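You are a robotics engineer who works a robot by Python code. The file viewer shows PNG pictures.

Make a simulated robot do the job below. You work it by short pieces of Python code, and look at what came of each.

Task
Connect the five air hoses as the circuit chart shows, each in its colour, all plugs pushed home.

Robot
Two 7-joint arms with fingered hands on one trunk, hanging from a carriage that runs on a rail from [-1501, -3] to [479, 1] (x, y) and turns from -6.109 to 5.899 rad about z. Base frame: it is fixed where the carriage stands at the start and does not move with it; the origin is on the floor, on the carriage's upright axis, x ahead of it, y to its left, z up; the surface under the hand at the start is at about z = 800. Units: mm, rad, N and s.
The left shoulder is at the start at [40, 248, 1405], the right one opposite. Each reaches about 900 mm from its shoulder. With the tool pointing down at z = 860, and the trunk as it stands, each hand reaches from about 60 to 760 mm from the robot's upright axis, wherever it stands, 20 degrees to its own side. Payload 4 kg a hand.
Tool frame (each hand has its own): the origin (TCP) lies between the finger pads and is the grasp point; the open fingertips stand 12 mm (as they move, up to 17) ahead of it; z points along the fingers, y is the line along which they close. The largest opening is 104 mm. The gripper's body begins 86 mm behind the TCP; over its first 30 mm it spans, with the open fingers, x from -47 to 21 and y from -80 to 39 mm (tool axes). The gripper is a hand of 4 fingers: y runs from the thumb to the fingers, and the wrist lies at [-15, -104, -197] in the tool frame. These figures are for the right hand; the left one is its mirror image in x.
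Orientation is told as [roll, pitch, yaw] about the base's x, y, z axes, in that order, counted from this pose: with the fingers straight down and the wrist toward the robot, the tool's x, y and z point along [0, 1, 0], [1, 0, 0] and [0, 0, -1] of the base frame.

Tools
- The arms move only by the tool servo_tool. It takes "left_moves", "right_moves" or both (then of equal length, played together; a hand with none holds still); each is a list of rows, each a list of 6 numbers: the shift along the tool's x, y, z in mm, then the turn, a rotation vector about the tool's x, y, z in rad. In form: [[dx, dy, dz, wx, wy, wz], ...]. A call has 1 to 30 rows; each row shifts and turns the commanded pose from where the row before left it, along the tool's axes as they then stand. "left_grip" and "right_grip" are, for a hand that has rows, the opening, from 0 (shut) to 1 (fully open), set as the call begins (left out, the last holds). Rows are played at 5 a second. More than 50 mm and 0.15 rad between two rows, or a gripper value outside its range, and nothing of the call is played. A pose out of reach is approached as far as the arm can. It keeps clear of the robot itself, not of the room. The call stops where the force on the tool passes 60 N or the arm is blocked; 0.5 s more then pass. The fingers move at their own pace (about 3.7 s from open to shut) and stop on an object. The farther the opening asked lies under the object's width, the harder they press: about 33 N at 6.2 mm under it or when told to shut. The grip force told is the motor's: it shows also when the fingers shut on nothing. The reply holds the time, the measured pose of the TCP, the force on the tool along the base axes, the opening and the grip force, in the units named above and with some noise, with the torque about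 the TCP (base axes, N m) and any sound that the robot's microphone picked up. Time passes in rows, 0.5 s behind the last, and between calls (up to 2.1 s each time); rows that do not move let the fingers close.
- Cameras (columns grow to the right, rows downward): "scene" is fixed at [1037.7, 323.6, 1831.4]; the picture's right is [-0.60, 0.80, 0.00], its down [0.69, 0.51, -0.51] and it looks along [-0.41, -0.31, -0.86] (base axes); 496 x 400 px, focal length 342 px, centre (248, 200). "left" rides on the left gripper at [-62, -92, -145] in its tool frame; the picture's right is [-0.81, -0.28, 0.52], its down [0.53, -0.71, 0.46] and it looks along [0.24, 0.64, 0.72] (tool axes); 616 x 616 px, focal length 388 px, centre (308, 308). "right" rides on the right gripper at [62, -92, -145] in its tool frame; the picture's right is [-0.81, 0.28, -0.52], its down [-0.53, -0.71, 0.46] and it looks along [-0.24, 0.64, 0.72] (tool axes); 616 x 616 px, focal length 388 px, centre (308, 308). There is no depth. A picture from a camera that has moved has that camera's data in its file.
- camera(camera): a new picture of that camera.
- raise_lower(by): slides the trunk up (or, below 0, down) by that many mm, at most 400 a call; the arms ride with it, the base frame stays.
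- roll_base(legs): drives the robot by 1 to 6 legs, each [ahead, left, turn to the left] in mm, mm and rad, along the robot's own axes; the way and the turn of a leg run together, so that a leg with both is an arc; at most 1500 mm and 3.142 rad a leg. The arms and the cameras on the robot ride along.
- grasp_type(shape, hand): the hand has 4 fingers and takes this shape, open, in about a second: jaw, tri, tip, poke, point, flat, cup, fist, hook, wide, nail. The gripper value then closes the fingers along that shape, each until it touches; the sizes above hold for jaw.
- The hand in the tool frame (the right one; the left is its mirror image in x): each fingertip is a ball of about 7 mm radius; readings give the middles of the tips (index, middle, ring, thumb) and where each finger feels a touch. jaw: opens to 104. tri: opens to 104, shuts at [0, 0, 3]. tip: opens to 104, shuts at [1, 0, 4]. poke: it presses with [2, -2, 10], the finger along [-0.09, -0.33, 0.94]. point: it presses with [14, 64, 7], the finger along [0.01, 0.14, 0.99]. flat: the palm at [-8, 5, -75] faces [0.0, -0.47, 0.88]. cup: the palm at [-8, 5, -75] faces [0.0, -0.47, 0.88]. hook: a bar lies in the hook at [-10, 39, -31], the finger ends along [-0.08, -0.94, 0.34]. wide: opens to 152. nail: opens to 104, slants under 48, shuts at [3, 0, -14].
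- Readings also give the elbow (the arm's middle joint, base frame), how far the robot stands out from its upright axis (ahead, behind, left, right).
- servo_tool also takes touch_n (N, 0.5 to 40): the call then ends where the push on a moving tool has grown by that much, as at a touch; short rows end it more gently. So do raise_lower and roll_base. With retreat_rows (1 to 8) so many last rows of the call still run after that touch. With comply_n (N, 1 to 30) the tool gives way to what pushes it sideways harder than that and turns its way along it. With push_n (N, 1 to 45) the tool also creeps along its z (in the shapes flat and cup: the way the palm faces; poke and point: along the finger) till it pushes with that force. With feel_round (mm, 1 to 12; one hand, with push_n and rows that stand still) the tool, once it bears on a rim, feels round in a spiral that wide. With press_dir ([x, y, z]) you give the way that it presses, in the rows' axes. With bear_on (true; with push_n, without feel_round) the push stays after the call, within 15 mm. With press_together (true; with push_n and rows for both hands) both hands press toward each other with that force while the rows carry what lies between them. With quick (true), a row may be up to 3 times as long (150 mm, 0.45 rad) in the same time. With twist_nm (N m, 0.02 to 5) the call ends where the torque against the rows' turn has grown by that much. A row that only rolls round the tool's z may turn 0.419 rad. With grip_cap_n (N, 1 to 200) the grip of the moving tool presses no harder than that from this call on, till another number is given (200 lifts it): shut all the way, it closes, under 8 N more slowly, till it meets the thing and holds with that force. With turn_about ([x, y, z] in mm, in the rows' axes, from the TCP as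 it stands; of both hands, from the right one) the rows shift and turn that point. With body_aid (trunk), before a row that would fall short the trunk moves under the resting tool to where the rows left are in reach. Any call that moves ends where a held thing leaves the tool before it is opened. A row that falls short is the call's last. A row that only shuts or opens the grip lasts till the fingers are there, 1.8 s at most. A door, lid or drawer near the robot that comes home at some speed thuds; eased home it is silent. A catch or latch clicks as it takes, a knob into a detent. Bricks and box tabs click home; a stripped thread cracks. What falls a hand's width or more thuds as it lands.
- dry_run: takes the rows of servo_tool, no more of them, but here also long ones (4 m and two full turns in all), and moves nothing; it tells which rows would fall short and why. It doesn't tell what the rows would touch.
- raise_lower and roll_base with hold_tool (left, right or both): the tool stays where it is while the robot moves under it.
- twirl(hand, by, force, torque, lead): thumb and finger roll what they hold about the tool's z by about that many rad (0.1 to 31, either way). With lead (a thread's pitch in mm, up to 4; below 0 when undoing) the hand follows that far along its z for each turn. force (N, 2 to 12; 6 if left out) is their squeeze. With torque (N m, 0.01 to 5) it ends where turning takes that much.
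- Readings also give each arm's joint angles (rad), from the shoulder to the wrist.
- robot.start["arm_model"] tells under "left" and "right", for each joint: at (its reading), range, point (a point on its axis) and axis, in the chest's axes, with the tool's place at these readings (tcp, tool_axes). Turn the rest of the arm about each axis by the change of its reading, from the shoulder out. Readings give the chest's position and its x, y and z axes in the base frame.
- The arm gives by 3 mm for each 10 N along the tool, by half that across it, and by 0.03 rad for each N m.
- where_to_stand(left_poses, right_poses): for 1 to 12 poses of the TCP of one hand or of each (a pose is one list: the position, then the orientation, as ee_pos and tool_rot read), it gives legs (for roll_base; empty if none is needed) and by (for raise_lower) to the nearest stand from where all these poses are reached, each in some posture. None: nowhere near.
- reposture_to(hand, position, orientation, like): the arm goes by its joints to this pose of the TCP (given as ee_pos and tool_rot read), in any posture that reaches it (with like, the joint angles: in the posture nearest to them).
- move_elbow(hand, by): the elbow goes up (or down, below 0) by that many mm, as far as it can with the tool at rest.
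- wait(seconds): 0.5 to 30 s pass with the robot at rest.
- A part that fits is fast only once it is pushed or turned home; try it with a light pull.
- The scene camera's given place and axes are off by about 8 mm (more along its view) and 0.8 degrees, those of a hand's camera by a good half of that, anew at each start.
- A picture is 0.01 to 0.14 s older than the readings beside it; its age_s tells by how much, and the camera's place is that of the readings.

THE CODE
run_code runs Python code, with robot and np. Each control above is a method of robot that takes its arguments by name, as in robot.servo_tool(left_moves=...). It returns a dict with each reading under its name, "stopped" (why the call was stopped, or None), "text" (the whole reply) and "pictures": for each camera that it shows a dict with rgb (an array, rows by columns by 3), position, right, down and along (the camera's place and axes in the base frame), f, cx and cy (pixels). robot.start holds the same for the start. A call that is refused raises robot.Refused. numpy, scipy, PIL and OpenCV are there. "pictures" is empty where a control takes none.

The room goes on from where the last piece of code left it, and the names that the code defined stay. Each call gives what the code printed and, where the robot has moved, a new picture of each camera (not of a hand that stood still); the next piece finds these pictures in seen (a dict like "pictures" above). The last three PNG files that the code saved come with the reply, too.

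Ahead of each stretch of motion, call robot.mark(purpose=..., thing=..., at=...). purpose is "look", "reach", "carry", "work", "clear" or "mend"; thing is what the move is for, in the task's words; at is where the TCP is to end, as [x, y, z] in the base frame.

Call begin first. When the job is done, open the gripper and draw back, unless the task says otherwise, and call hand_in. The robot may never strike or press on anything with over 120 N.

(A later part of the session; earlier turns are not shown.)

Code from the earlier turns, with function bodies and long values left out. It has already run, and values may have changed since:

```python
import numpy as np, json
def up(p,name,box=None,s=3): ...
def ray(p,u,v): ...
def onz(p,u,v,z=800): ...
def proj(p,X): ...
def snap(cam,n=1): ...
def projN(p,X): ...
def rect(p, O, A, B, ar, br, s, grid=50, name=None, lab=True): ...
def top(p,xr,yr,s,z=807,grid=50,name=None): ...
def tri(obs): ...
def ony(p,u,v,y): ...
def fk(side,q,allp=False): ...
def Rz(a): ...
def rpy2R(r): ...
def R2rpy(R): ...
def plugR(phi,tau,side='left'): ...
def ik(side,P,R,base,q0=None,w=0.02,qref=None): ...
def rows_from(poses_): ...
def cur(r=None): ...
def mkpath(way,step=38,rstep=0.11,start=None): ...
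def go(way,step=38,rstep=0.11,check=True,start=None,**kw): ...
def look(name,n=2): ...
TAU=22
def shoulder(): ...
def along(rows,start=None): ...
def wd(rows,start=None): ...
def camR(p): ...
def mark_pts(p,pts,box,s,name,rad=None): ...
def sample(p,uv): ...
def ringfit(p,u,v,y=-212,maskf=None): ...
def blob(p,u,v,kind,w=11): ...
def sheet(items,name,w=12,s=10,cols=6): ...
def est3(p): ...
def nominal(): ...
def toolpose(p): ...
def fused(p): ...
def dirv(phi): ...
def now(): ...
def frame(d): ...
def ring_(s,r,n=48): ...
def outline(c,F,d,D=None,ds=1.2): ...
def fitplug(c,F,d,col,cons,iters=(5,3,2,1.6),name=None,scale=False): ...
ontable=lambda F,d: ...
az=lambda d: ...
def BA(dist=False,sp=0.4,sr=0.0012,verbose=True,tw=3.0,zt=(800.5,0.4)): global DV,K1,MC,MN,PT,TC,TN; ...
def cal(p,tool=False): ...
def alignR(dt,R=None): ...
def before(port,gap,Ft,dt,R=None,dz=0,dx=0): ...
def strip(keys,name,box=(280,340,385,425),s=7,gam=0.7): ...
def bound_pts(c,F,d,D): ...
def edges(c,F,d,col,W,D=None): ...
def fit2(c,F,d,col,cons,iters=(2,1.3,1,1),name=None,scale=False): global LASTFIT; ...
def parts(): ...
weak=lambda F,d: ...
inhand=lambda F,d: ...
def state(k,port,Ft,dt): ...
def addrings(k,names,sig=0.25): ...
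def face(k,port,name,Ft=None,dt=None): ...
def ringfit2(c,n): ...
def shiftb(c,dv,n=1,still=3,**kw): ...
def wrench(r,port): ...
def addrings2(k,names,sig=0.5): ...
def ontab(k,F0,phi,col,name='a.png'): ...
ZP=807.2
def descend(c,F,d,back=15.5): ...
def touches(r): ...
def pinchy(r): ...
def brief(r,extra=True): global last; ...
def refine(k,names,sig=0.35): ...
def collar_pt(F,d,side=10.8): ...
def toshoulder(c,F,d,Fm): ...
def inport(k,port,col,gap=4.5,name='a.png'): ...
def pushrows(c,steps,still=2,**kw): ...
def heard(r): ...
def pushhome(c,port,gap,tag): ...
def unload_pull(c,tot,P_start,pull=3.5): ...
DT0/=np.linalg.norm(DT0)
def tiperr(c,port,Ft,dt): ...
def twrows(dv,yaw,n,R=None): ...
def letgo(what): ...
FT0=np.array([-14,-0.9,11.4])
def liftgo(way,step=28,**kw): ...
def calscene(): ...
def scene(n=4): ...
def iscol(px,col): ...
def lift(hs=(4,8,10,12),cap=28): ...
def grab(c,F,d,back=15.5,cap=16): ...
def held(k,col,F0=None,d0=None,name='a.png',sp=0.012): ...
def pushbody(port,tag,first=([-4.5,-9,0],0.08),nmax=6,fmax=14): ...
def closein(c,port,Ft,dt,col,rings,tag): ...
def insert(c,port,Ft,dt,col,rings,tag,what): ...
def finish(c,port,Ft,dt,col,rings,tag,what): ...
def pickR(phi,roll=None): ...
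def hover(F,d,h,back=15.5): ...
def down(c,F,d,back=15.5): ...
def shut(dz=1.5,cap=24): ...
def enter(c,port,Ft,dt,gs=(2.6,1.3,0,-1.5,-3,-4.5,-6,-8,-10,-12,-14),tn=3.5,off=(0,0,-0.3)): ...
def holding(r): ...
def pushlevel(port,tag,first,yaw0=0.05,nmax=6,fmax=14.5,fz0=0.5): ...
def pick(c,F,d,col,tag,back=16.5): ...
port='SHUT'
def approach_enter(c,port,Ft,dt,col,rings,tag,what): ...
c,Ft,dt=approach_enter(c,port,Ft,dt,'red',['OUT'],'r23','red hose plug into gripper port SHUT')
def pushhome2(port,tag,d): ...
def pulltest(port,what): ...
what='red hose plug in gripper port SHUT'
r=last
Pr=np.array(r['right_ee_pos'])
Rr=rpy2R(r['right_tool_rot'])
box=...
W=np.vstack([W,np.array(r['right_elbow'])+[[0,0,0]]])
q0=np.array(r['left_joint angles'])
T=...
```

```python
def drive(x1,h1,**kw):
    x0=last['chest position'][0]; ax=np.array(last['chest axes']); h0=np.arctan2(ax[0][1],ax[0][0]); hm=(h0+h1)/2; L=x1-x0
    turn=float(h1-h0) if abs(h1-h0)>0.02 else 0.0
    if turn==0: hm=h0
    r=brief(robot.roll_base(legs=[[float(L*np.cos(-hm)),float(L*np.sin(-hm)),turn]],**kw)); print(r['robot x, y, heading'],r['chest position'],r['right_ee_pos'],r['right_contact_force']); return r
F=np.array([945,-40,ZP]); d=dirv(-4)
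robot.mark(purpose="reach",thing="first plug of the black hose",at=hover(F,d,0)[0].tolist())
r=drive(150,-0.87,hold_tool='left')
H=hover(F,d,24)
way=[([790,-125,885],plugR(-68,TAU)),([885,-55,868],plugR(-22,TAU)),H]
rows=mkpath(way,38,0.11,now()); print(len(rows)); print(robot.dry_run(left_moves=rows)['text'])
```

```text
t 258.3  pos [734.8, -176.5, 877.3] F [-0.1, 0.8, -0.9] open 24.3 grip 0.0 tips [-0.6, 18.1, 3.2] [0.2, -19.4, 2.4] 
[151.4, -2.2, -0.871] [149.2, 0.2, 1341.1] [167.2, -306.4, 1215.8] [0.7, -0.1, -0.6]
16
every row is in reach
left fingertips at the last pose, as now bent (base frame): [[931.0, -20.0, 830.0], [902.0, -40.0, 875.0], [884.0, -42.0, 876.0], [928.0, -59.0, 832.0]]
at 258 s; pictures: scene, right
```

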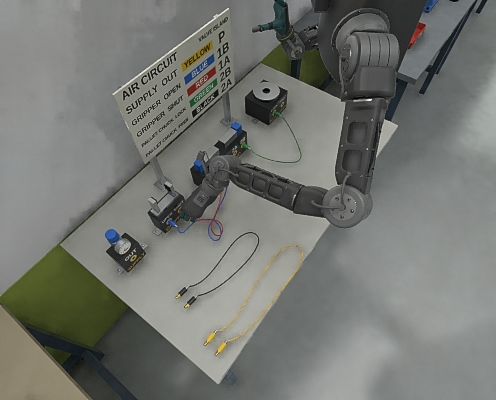

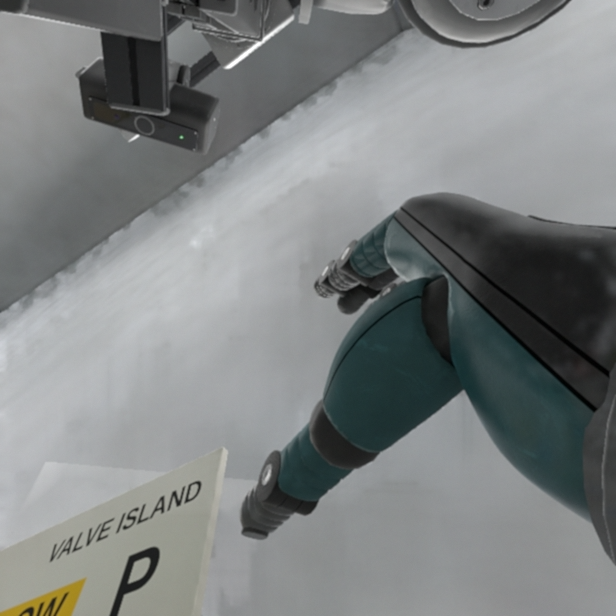

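```python
r=go(way,start=now())
p=look('k1',3); c,F,d=ontab('k1',F[:2],az(d),'black')
```

```text
t 262.0  pos [927.5, -39.0, 833.5] F [-0.2, -0.5, -0.7] open 24.3 grip 0.0 tips [-0.6, 18.1, 3.2] [0.2, -19.4, 2.4] 
k1 [943.886 -38.482 807.2  ] -6.4 {'n': 136, 'med': 0.09, 'scale': 0.994, 'bias': 0.33, 'dv': 0.032}
at 262 s; pictures: scene, left, a.png
```

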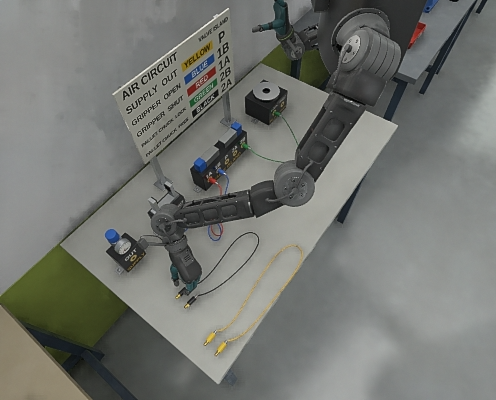

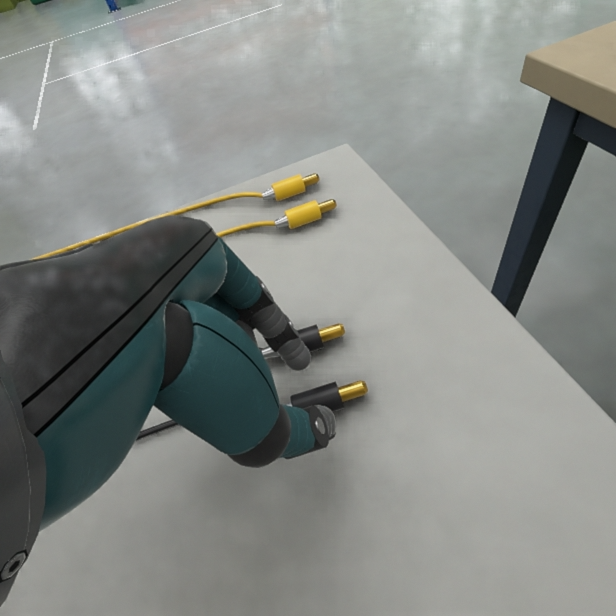

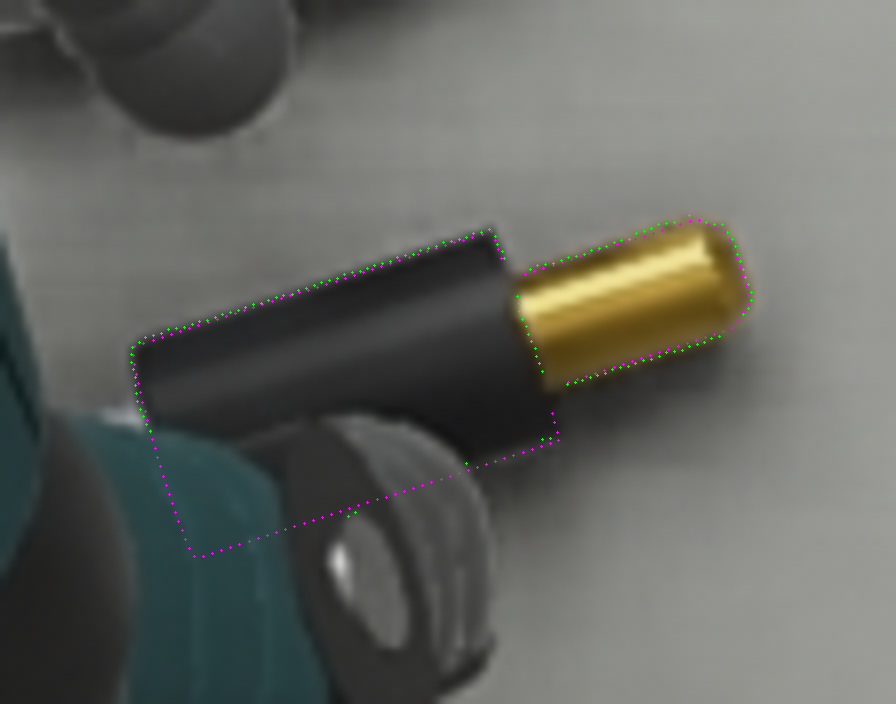

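```python
_,FyA,dyA=ontab('k1',(995,112),-1,'yellow',name='b.png'); _,FyB,dyB=ontab('k1',(996,154),-1,'yellow',name='c.png')
Ft,dt=pick(c,F,d,'black','k2',back=16)
```

```text
k1 [992.405 113.875 807.2  ] -1.7 {'n': 111, 'med': 0.13, 'scale': 0.997, 'bias': 0.3, 'dv': 0.184}
k1 [994.309 153.659 807.2  ] -1.8 {'n': 76, 'med': 0.11, 'scale': 0.99, 'bias': -0.23, 'dv': 0.167}
t 264.1 STOP stopped in row 8 (left hand): the force on the tool changed by as much as was asked; the commanded pose now li pos [926.5, -37.1, 812.7] F [-0.1, 0.4, 0.4] open 24.4 grip 0.0 tips [-0.6, 18.1, 3.2] [0.2, -19.4, 2.4] left_touch: [[5.3, 19.9, 10.5], -, -, -]
t 266.3  pos [926.7, -37.0, 812.0] F [-0.6, 0.8, 4.7] open 9.8 grip 23.7 tips [-0.5, 10.1, 3.5] [-0.5, -13.3, 1.4] left_mean force: [-0.73, 0.93, 4.09] | left_touch: [[-0.9, 6.3, 4.2], -, -, [0.2, -8.4, 3.1]]
t 267.6  pos [926.5, -37.7, 845.4] F [0.5, -0.6, 0.6] open 12.6 grip 5.6 tips [-0.7, 11.7, 4.5] [-1.1, -13.2, 2.0] left_touch: [[-1.4, 6.2, 4.0], -, -, [0.2, -7.8, 3.7]]
k2 Ft [-14.719  -1.329  11.907] dt [-0.93  -0.005  0.367] mid [-0.302 -1.248  6.214] pitch 21.6 n 136 med 0.11 y0 -0.77 scale at y0 1.006 bnd (11, -0.07)
at 268 s; pictures: scene, left, b.png, c.png, a.png
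```

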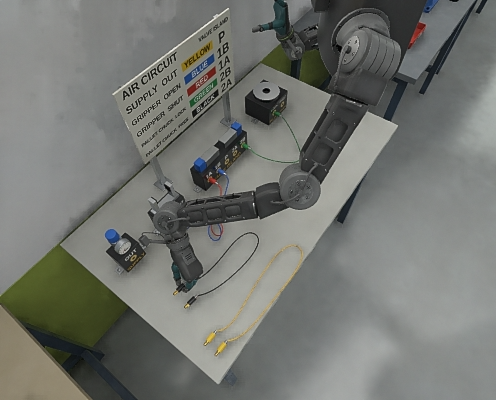

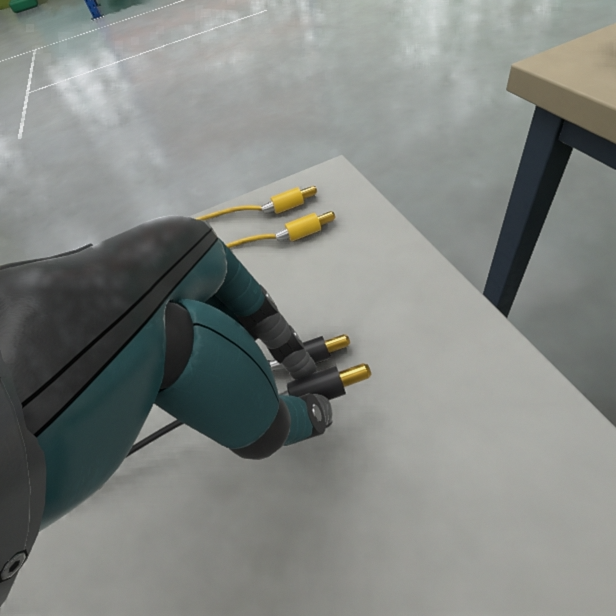

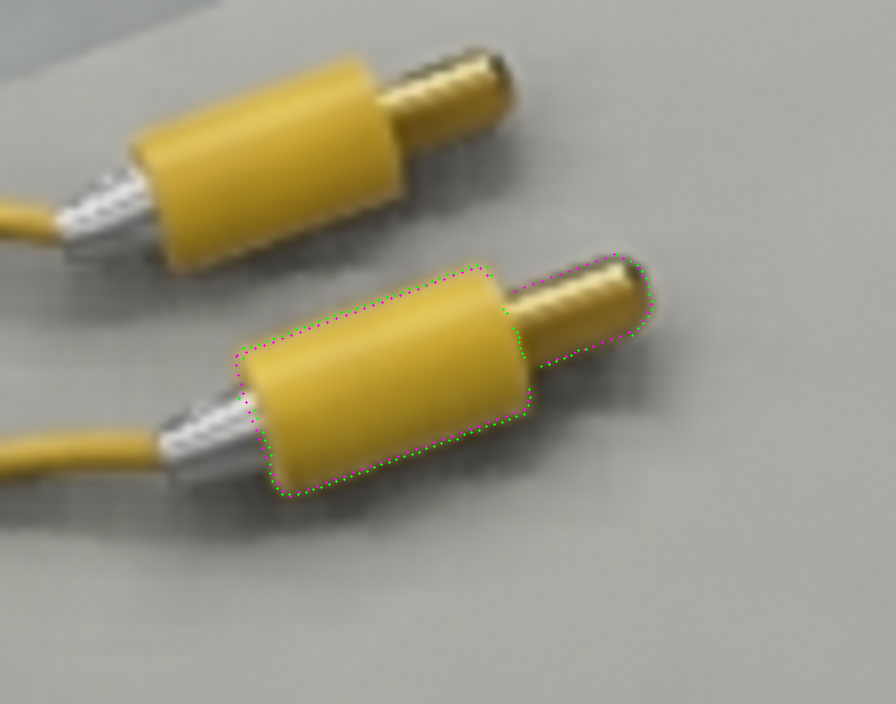

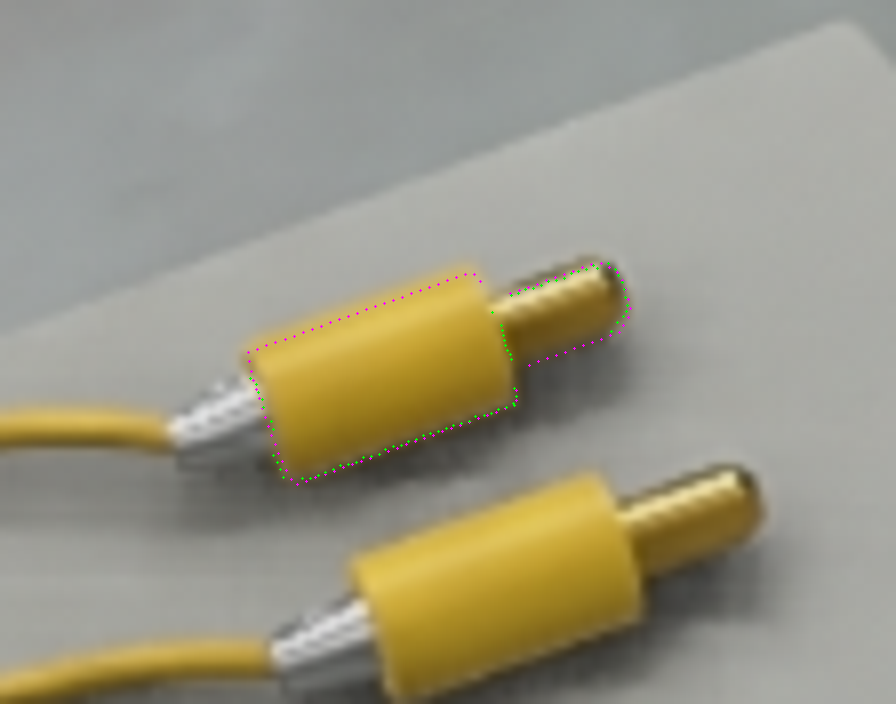

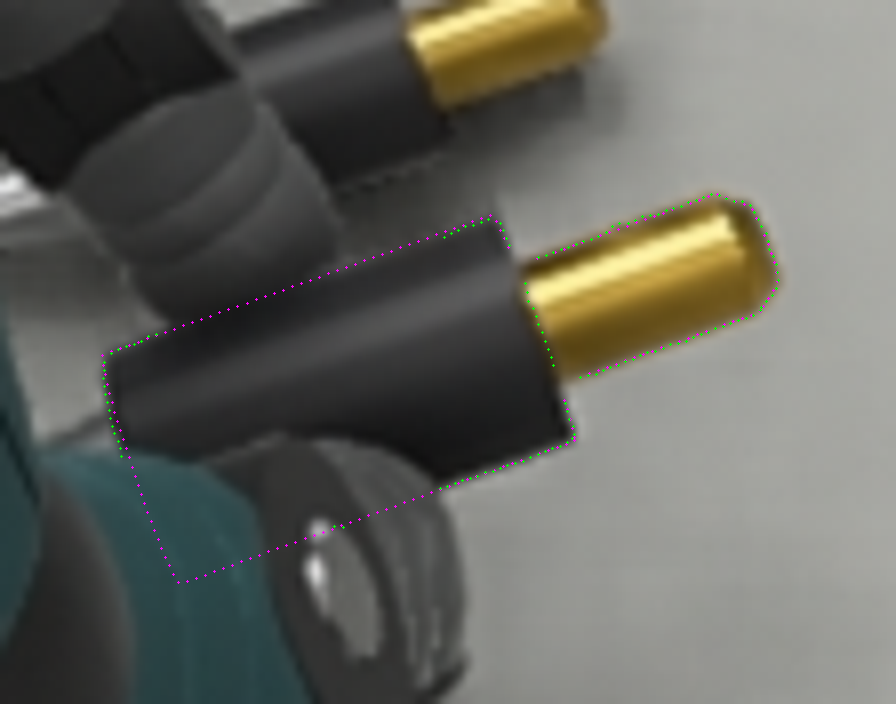

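```python
port='FREE'; B=before(PT[port],16,Ft,dt)
robot.mark(purpose="carry",thing="black hose plug to pallet chuck port FREE",at=B[0].tolist())
r=go([([860,-48,866],plugR(-42,TAU)),([745,-45,882],plugR(-76,TAU)),([560,-12,870],plugR(-90,TAU))],step=30,start=now())
assert holding(r)
r=drive(15,-0.87)
s=scene(); top(s,(100,1060),(-260,210),1.5,grid=50,name='b.png'); p=look('k3',2); Ft,dt=held('k3','black',Ft,dt)
```

```text
t 272.0  pos [560.3, -11.1, 867.7] F [-0.2, -0.2, 0.9] open 11.9 grip 5.9 tips [-0.7, 11.7, 4.5] [-0.7, -14.5, 2.8] left_touch: [[-0.7, 6.1, 5.7], -, -, [-0.4, -8.3, 2.8]]
t 273.7  pos [427.7, -10.6, 868.7] F [-0.3, 0.3, -0.3] open 11.9 grip 5.1 tips [-0.7, 11.7, 4.5] [-0.7, -14.5, 2.8] left_touch: [[0.2, 6.6, 4.9], -, -, [0.3, -8.3, 2.6]]
[16.0, -0.2, -0.871] [15.6, -0.5, 1342.7] [34.3, -307.3, 1217.4] [-0.1, 0.2, 0.2]
k3 Ft [-14.491  -1.932  12.068] dt [-0.926 -0.028  0.377] mid [-0.141 -1.506  6.223] pitch 22.2 n 155 med 0.08 y0 -1.13 scale at y0 1.007 bnd (11, -0.16)
at 274 s; pictures: scene, right, left, b.png, a.png
```

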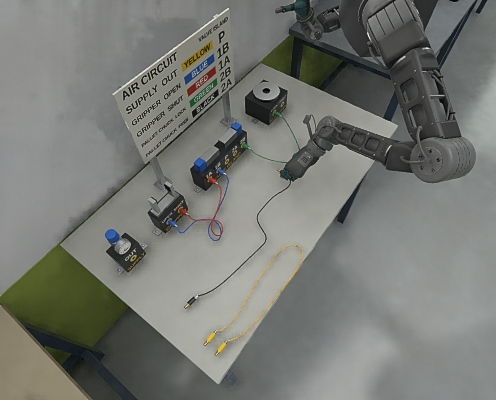

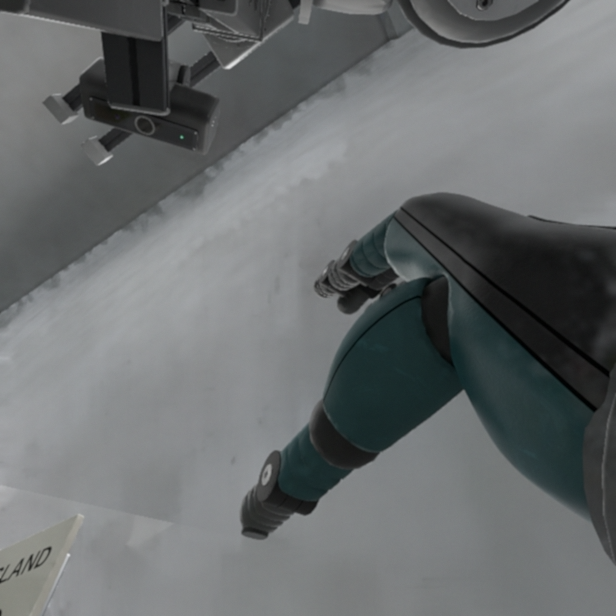

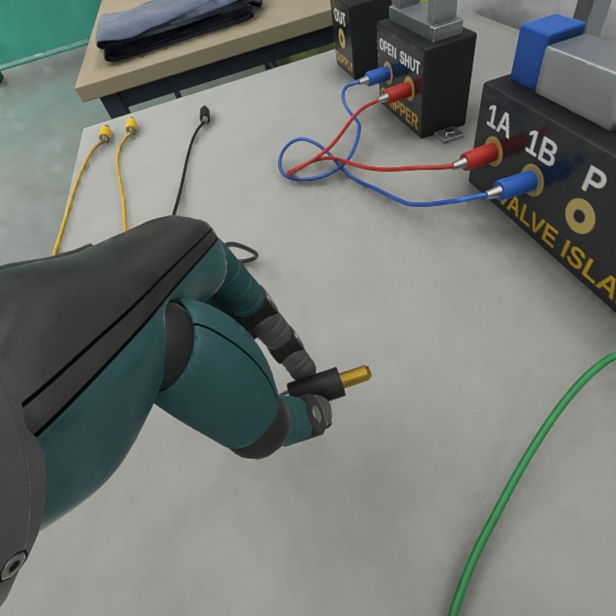

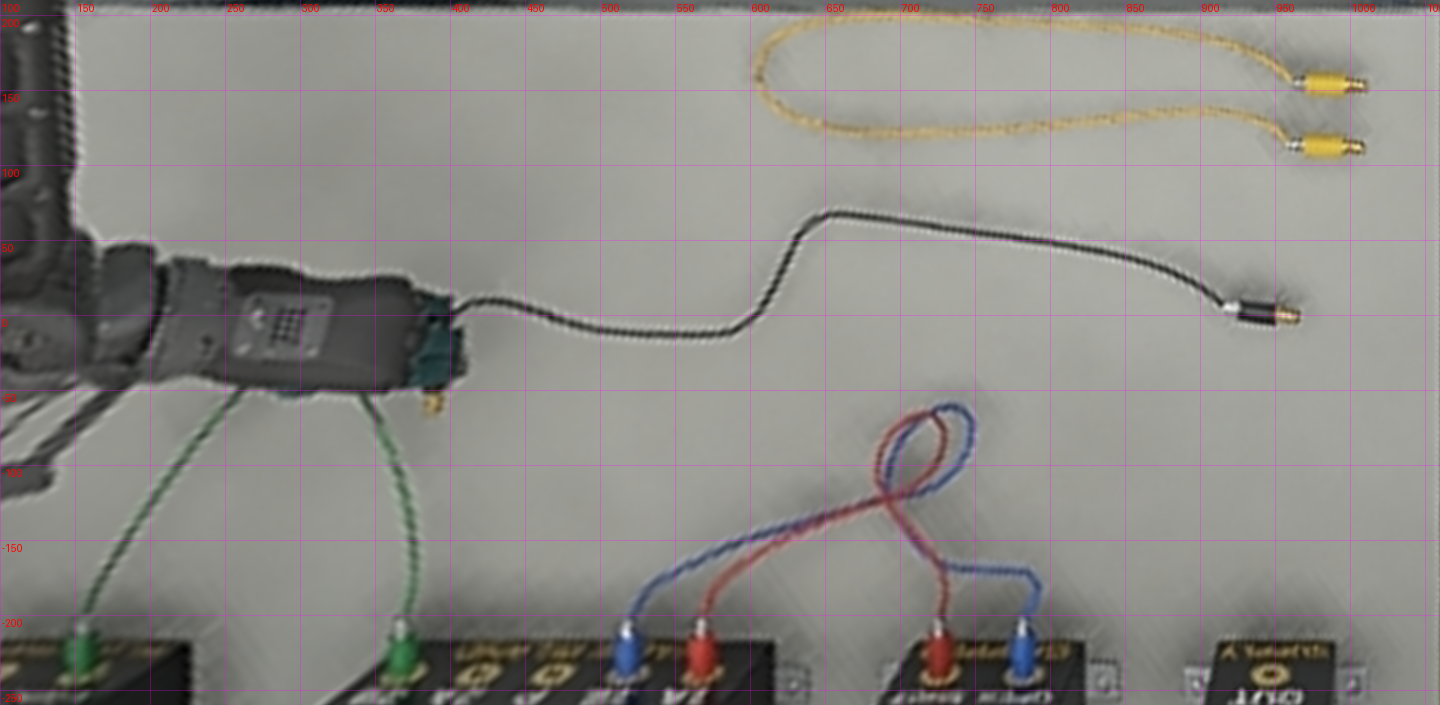

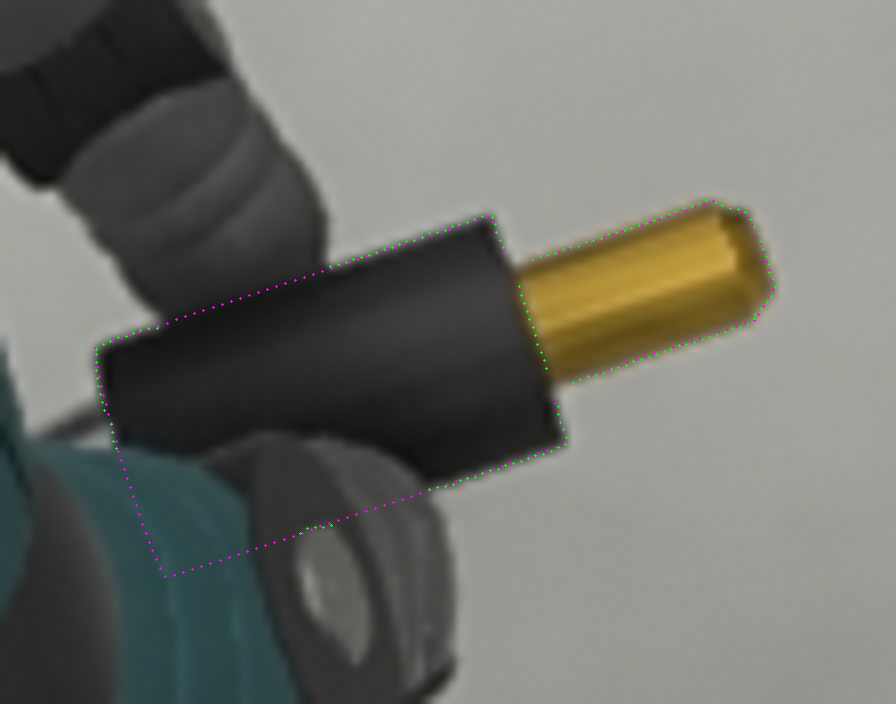

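```python
B=before(PT[port],16,Ft,dt)
r=go([([290,0,860],plugR(-90,TAU)),([165,-20,858],plugR(-90,TAU)),([132,-100,855],plugR(-90,TAU)),B],step=22,start=now(),left_grip=0,grip_cap_n=11)
p=look('k4',3); refine('k4',['FREE']); Ft,dt=held('k4','black',Ft,dt); c=state('k4',port,Ft,dt)
s=scene(); top(s,(100,1060),(-260,210),1.5,grid=50,name='b.png');
```

```text
t 279.2  pos [132.1, -169.4, 849.9] F [0.0, 0.4, -0.7] open 12.4 grip 5.3 tips [-0.7, 11.7, 4.5] [-1.0, -13.7, 2.1] left_touch: [[0.0, 6.0, 4.2], -, -, [-0.4, -7.6, 3.0]]
  rings FREE[ 1.  -0.6] dv [-0.042  0.496 -0.148]
k4 Ft [-14.577  -1.916  11.792] dt [-0.925 -0.03   0.379] mid [-0.241 -1.455  5.917] pitch 22.3 n 136 med 0.08 y0 -0.9 scale at y0 1.01 bnd (11, -0.13)
  tip-port [-0.418 17.168  0.662] front-port [-0.366 32.268  0.691] dir [-0.003 -1.    -0.002]
at 279 s; pictures: scene, left, a.png, b.png
```

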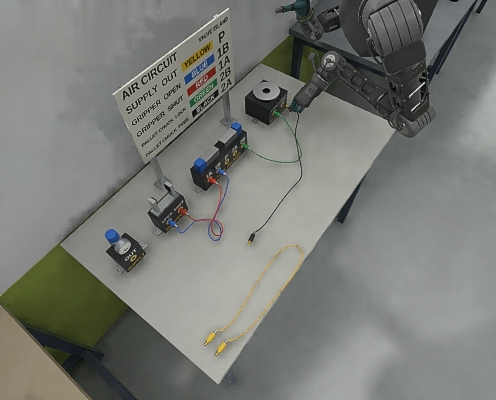

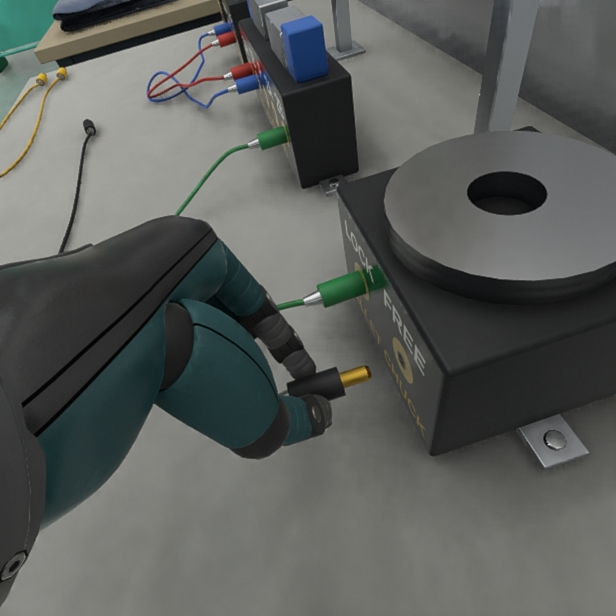

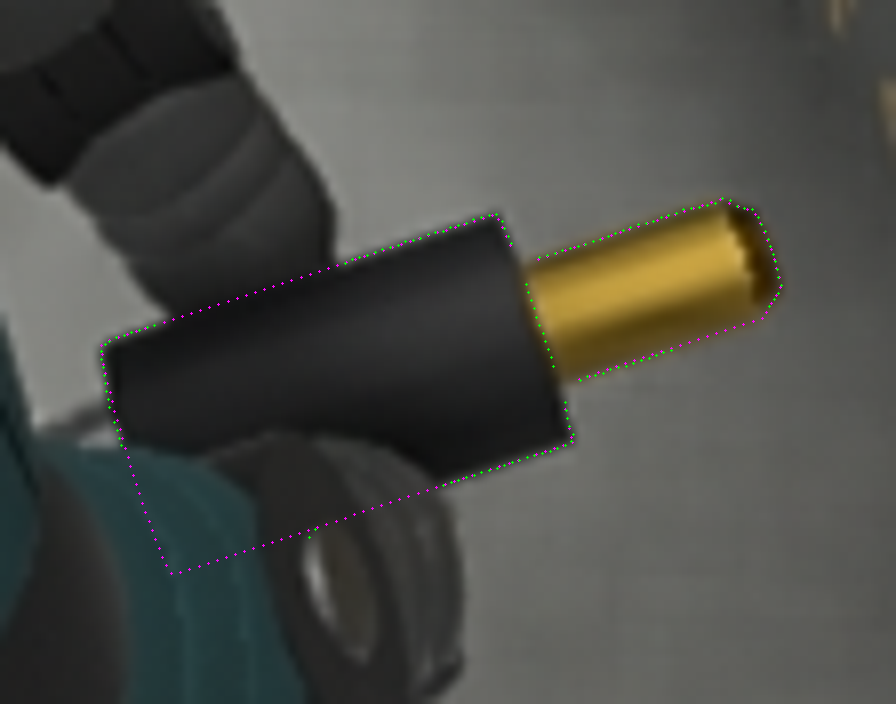

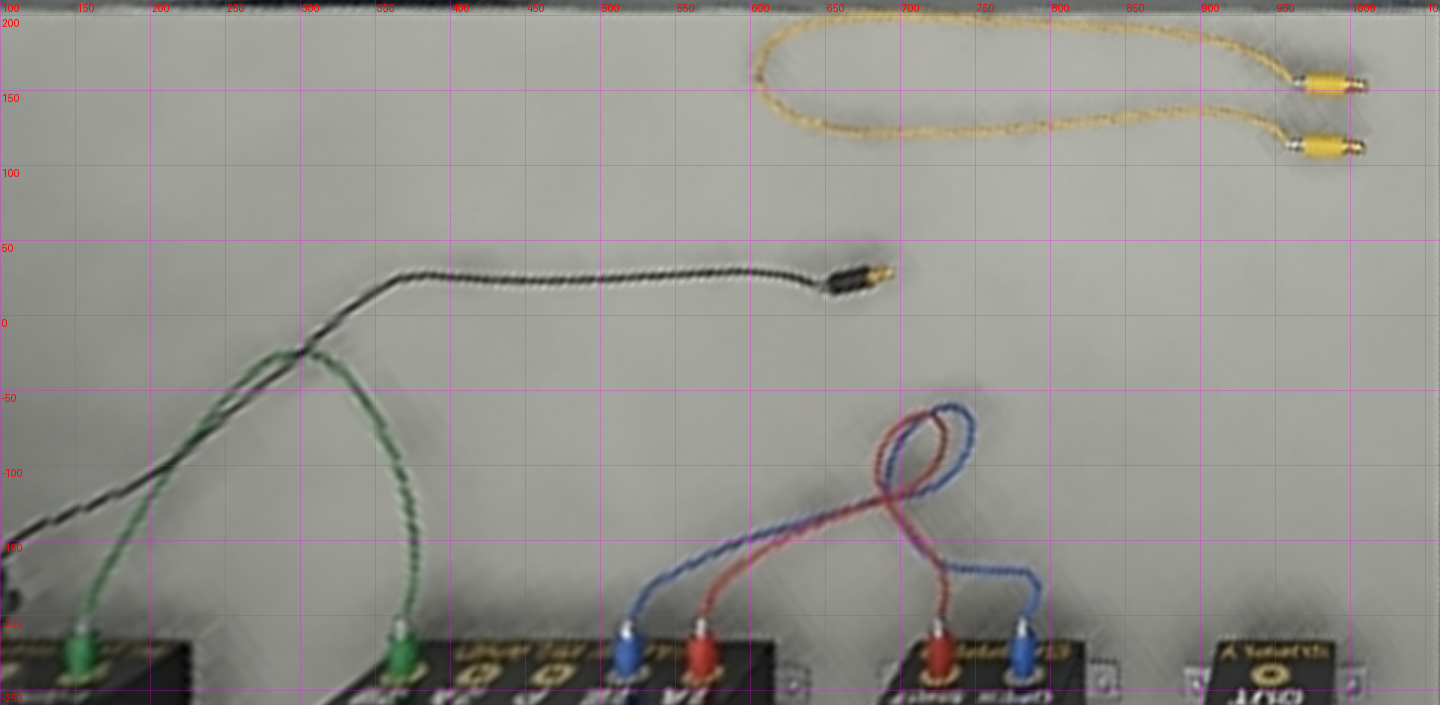

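```python
Pr=np.array(last['right_ee_pos']); Rr=rpy2R(last['right_tool_rot']); E=before(PT[port],-17,Ft,dt,plugR(-82,TAU)); cam=E[0]+E[1]@TC
print('left cam',cam,'to right cam',np.linalg.norm(cam-(Pr+Rr@[62,-92,-145])),'to right wrist',np.linalg.norm(cam-(Pr+Rr@[-15,-104,-197])))
t=robot.dry_run(left_moves=mkpath([E],10,0.05,now()))['text']; print(t)
if t.startswith('every row'):
    c,Ft,dt=approach_enter(c,port,Ft,dt,'black',[],'k5','black hose plug into pallet chuck port FREE')
```

```text
left cam [  36.867 -221.276 1014.367] to right cam 95.75765974768125 to right wrist 136.40679119186996
every row is in reach
left fingertips at the last pose, as now bent (base frame): [[141.0, -204.0, 846.0], [124.0, -175.0, 900.0], [118.0, -157.0, 899.0], [116.0, -207.0, 848.0]]
t 280.2  pos [130.9, -183.8, 849.3] F [-0.5, -0.5, -0.9] open 12.4 grip 5.4 tips [-0.7, 11.7, 4.5] [-1.0, -13.7, 2.1] left_touch: [[-1.4, 5.8, 3.6], -, -, [0.5, -7.8, 2.8]]
  rings FREE[ 1.2 -2.1] dv [-0.564  0.831 -0.455]
k5a Ft [-14.664  -1.92   11.703] dt [-0.926 -0.028  0.376] mid [-0.309 -1.486  5.874] pitch 22.1 n 99 med 0.11 y0 -1.0 scale at y0 1.012 bnd (11, -0.08)
  tip-port [-1.161  2.924 -0.433] front-port [-1.136 18.024 -0.452] dir [-0.002 -1.     0.001]
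t 282.6 STOP stopped in row 10 (left hand): the force on the tool changed by as much as was asked; the commanded pose now l pos [132.7, -192.3, 850.5] F [0.1, 1.0, 0.0] open 11.9 grip 9.6 tips [-1.2, 10.6, 3.9] [-0.4, -14.0, 1.6] left_touch: [[-0.6, 5.9, 4.7], -, -, [-0.8, -7.5, 3.3]]
  rings  dv [0. 0. 0.]
k5b Ft [-14.249  -2.508  11.317] dt [-0.927 -0.062  0.37 ] mid [ 0.116 -1.546  5.576] pitch 21.7 n 106 med 0.11 y0 -1.25 scale at y0 1.009 bnd (11, -0.11)
  tip-port [-0.262 -5.607  0.712] front-port [0.166 9.486 0.621] dir [-0.028 -1.     0.006]
at 283 s; pictures: scene, left, b.png, c.png
```

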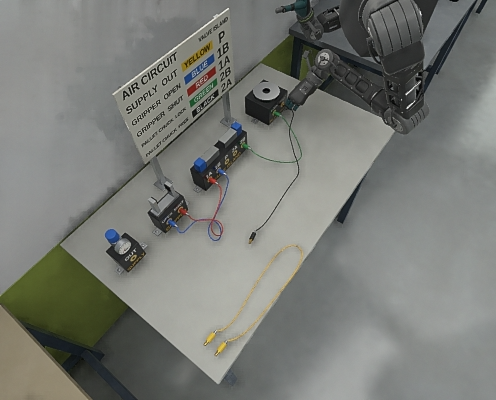

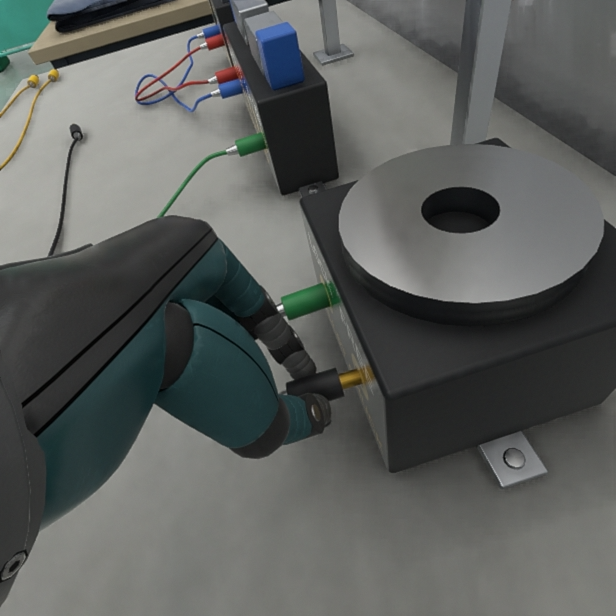

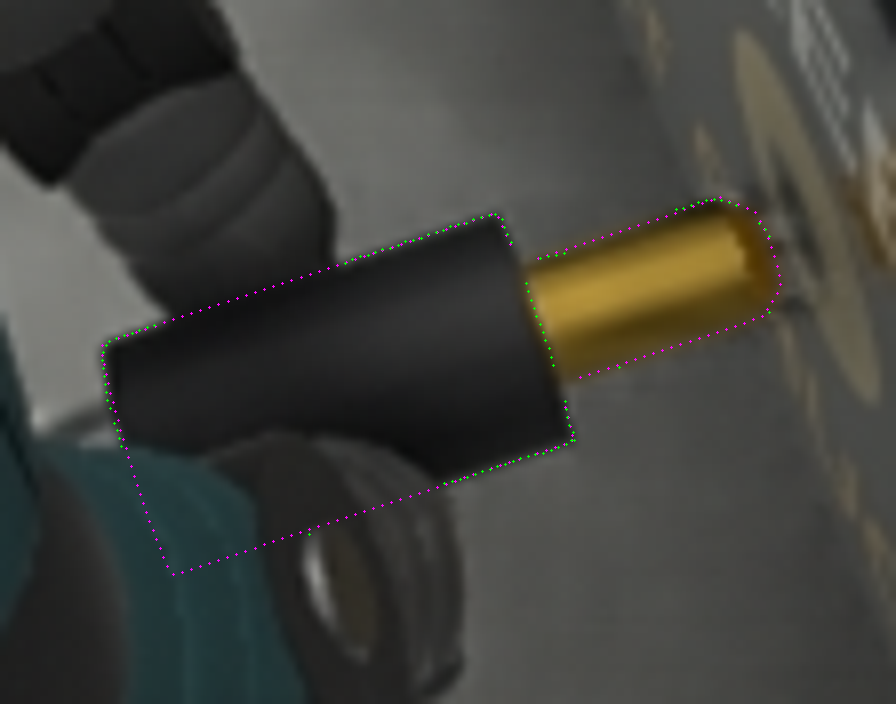

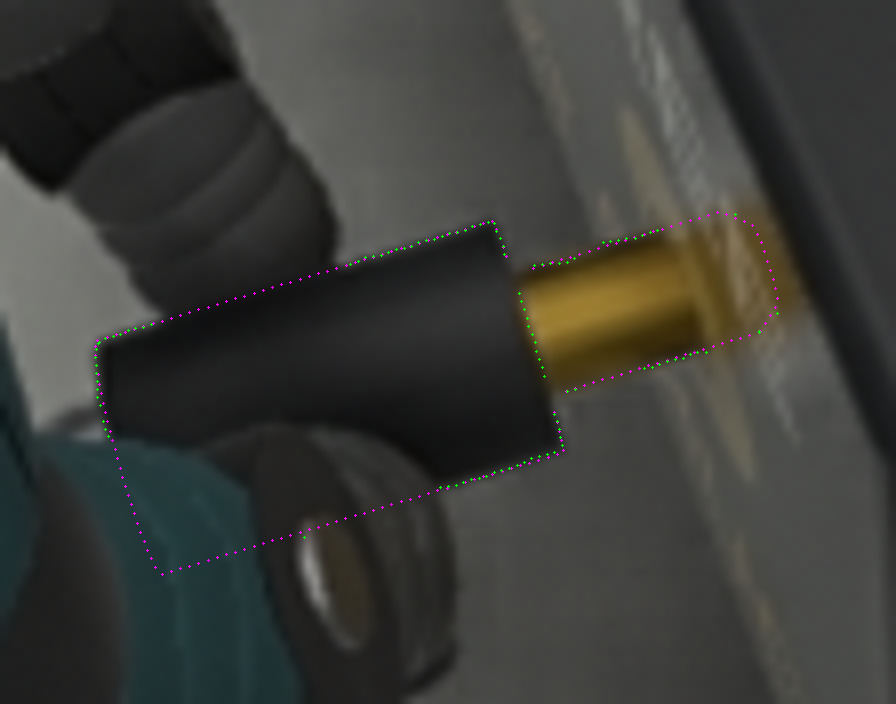

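```python
def home_check(port,col,tag,what,d,rings):
    r=pushhome2(port,tag,d)
    if not heard(r): print('NO SNAP'); return False
    r=pulltest(port,what)
    if r['left_mean force'][1]>-2.2 or not holding(r): print('weak pull'); return False
    r=letgo(what); look(tag+'z',3); refine(tag+'z',rings); inport(tag+'z',port,col,gap=0.3); return True
ok=home_check('FREE','black','k6','black hose plug in pallet chuck port FREE',c['R']@dt,[])
s=scene(); top(s,(600,720),(-30,70),8,grid=10,name='b.png');
```

```text
t 283.8  pos [131.8, -196.8, 850.4] F [-0.2, 3.9, 0.5] open 9.9 grip 18.9 tips [-1.2, 10.6, 3.9] [-0.5, -12.0, 1.9] left_touch: [[-1.6, 7.1, 4.2], -, -, [-0.5, -8.0, 3.2]]
    F [-0.2  3.9  0.5] M about hole [ 0.01  -0.012  0.019]
t 285.1  pos [130.4, -198.7, 851.0] F [1.4, 9.8, 1.9] open 7.4 grip 33.0 tips [-1.2, 11.0, 3.9] [1.0, -9.8, 1.0] left_touch: [[0.2, 7.6, 4.2], -, -, [2.3, -5.4, 3.8]]
    F [1.4 9.8 1.9] M about hole [ 0.023  0.02  -0.011]
t 285.9  pos [129.6, -202.0, 852.4] F [1.4, 13.0, 3.6] open 7.2 grip 32.5 tips [-1.2, 11.0, 3.9] [2.1, -8.1, 0.9] left_touch: [[0.1, 7.6, 4.8], -, -, [1.7, -4.8, 2.7]]
    F [ 1.4 13.   3.6] M about hole [0.054 0.016 0.041]
t 286.8  pos [130.6, -211.4, 858.2] F [1.4, 4.5, 10.4] open 5.9 grip 0.0 tips [-0.1, 6.7, 3.3] [-2.8, 1.4, -2.9] 
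    F [ 1.4  4.5 10.4] M about hole [ 0.086  0.003 -0.009]
total [ -2.224 -12.2     4.1     0.042]
NO SNAP
at 287 s; pictures: scene, left, a.png, b.png
```

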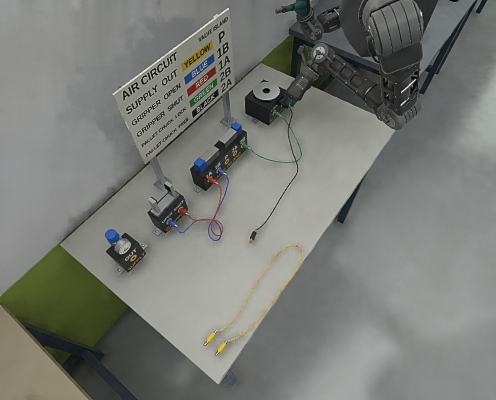

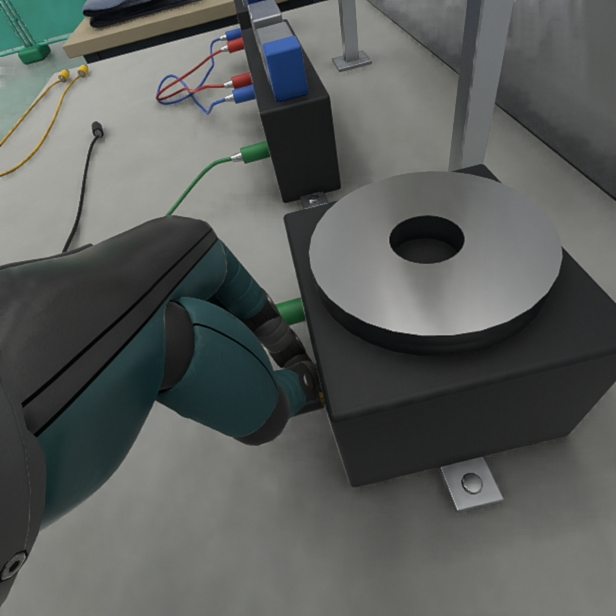

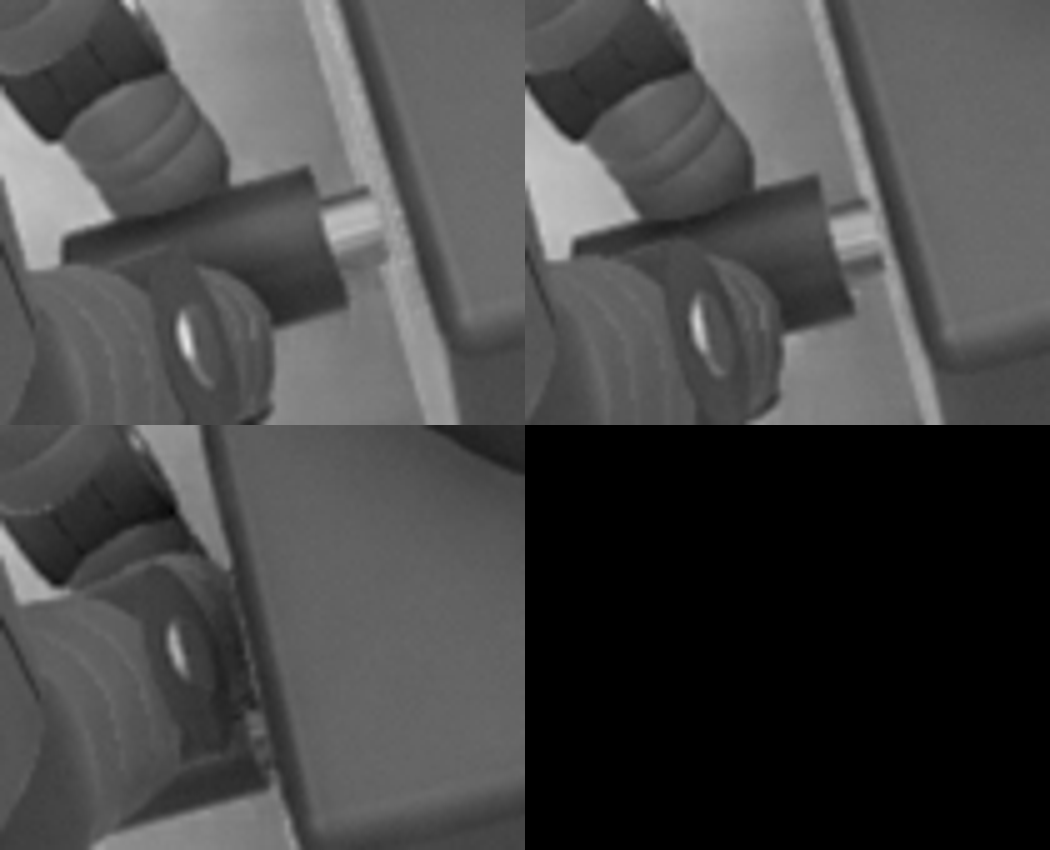

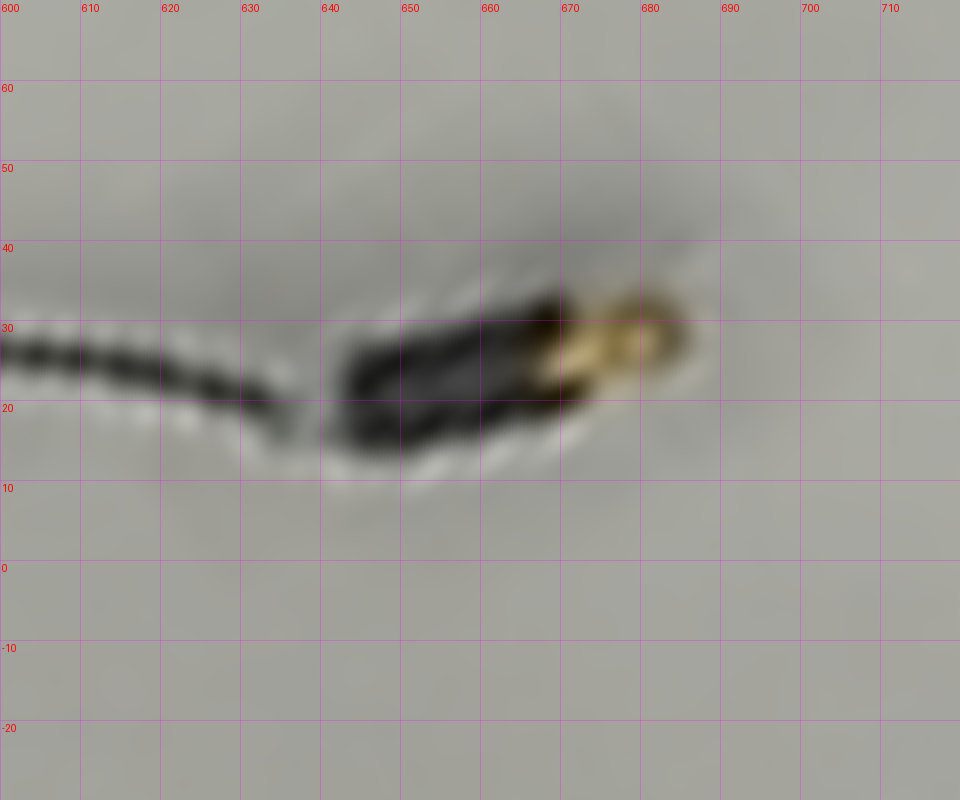

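```python
robot.mark(purpose="mend",thing="black hose plug part-way in port FREE, grip anew",at=[130.6,-195.6,846.6])
rows=twrows([0,2,5],0,1)+twrows([0.5,4,1],-0.02,1)+twrows([1,6,-3],-0.04,2)+twrows([0.4,3,-8],-0.02,2)
r=brief(robot.servo_tool(left_moves=rows,left_grip=0.22))
p=look('k7',3); Fp,dp=inport('k7','FREE','black',gap=4.5); c=cal('k7'); print(c['P'],r['left_tool_rot'])
```

```text
t 288.4  pos [131.9, -195.5, 849.0] F [0.4, -0.8, 0.2] open 22.4 grip 0.2 tips [-0.1, 18.8, 4.2] [0.7, -19.4, 3.6] 
k7 front-port [-0.667  2.704 -0.379] dir [ 0.018 -1.     0.012] {'n': 112, 'med': 0.11, 'scale': 1.01, 'bias': -0.13, 'dv': 0.068}
[ 131.501 -195.413  848.845] [-0.389, -0.001, 0.027]
at 288 s; pictures: scene, left, a.png
```

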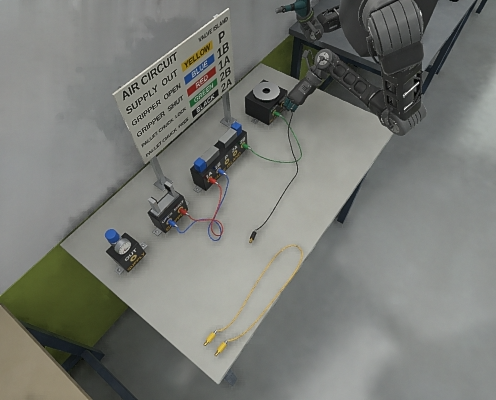

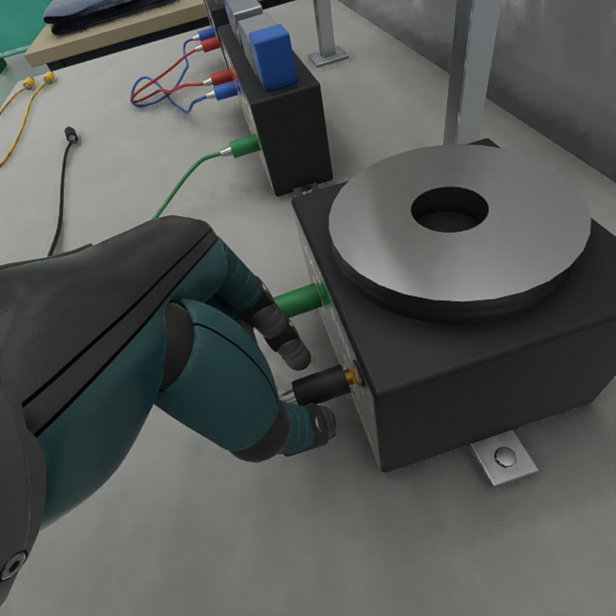

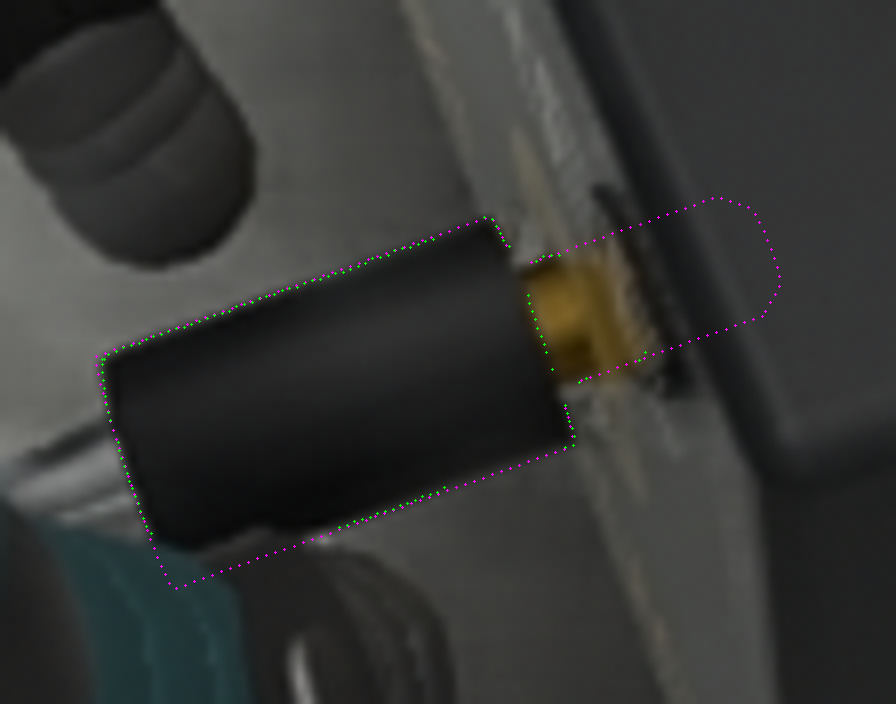

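```python
G=Fp-17.5*np.array([0,-1,0.])-c['R']@np.array([-0.5,-0.5,3.2]); print(G)
r=brief(robot.servo_tool(left_moves=twrows(G-c['P'],0,1)+[[0]*6]*3,left_grip=0,grip_cap_n=200))
what='black hose plug in pallet chuck port FREE'
if holding(r):
    robot.mark(purpose="work",thing=what+", push home",at=[131,-201,846.5])
    r,tot=pushlevel('FREE','k8',[-3,-11,2.4],0.06,fz0=0,fmax=16.5); print(heard(r))
```

```text
[ 130.782 -196.843  846.783]
t 289.7  pos [130.5, -197.5, 845.9] F [-0.3, -0.8, -0.6] open 7.2 grip 32.8 tips [-0.9, 11.1, 3.8] [0.4, -10.9, 2.8] left_mean force: [-0.37, 0.09, 0.25] | left_touch: [[-0.7, 8.1, 3.7], -, -, [-0.3, -6.1, 2.0]]
t 291.0  pos [127.8, -202.0, 847.8] F [-0.7, 12.5, -0.3] open 9.4 grip 33.5 tips [0.1, 13.6, 4.0] [3.0, -8.3, 1.9] left_touch: [[-0.4, 11.3, 3.4], -, -, [2.5, -3.7, 1.0]]
    F [-0.7 12.5 -0.3] M about hole [ 0.001 -0.023  0.105]
t 291.7  pos [127.6, -204.1, 847.9] F [0.7, 12.1, 0.9] open 9.5 grip 33.5 tips [0.4, 15.6, 3.5] [3.1, -7.1, 0.4] left_touch: [[-0.2, 10.9, 3.0], -, -, [1.9, -3.1, 1.1]] | heard: snap
    F [ 0.7 12.1  0.9] M about hole [ 0.025 -0.024  0.005]
total [ -4.473 -13.2     2.52    0.09 ]
True
at 292 s; pictures: scene, left, a.png
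```

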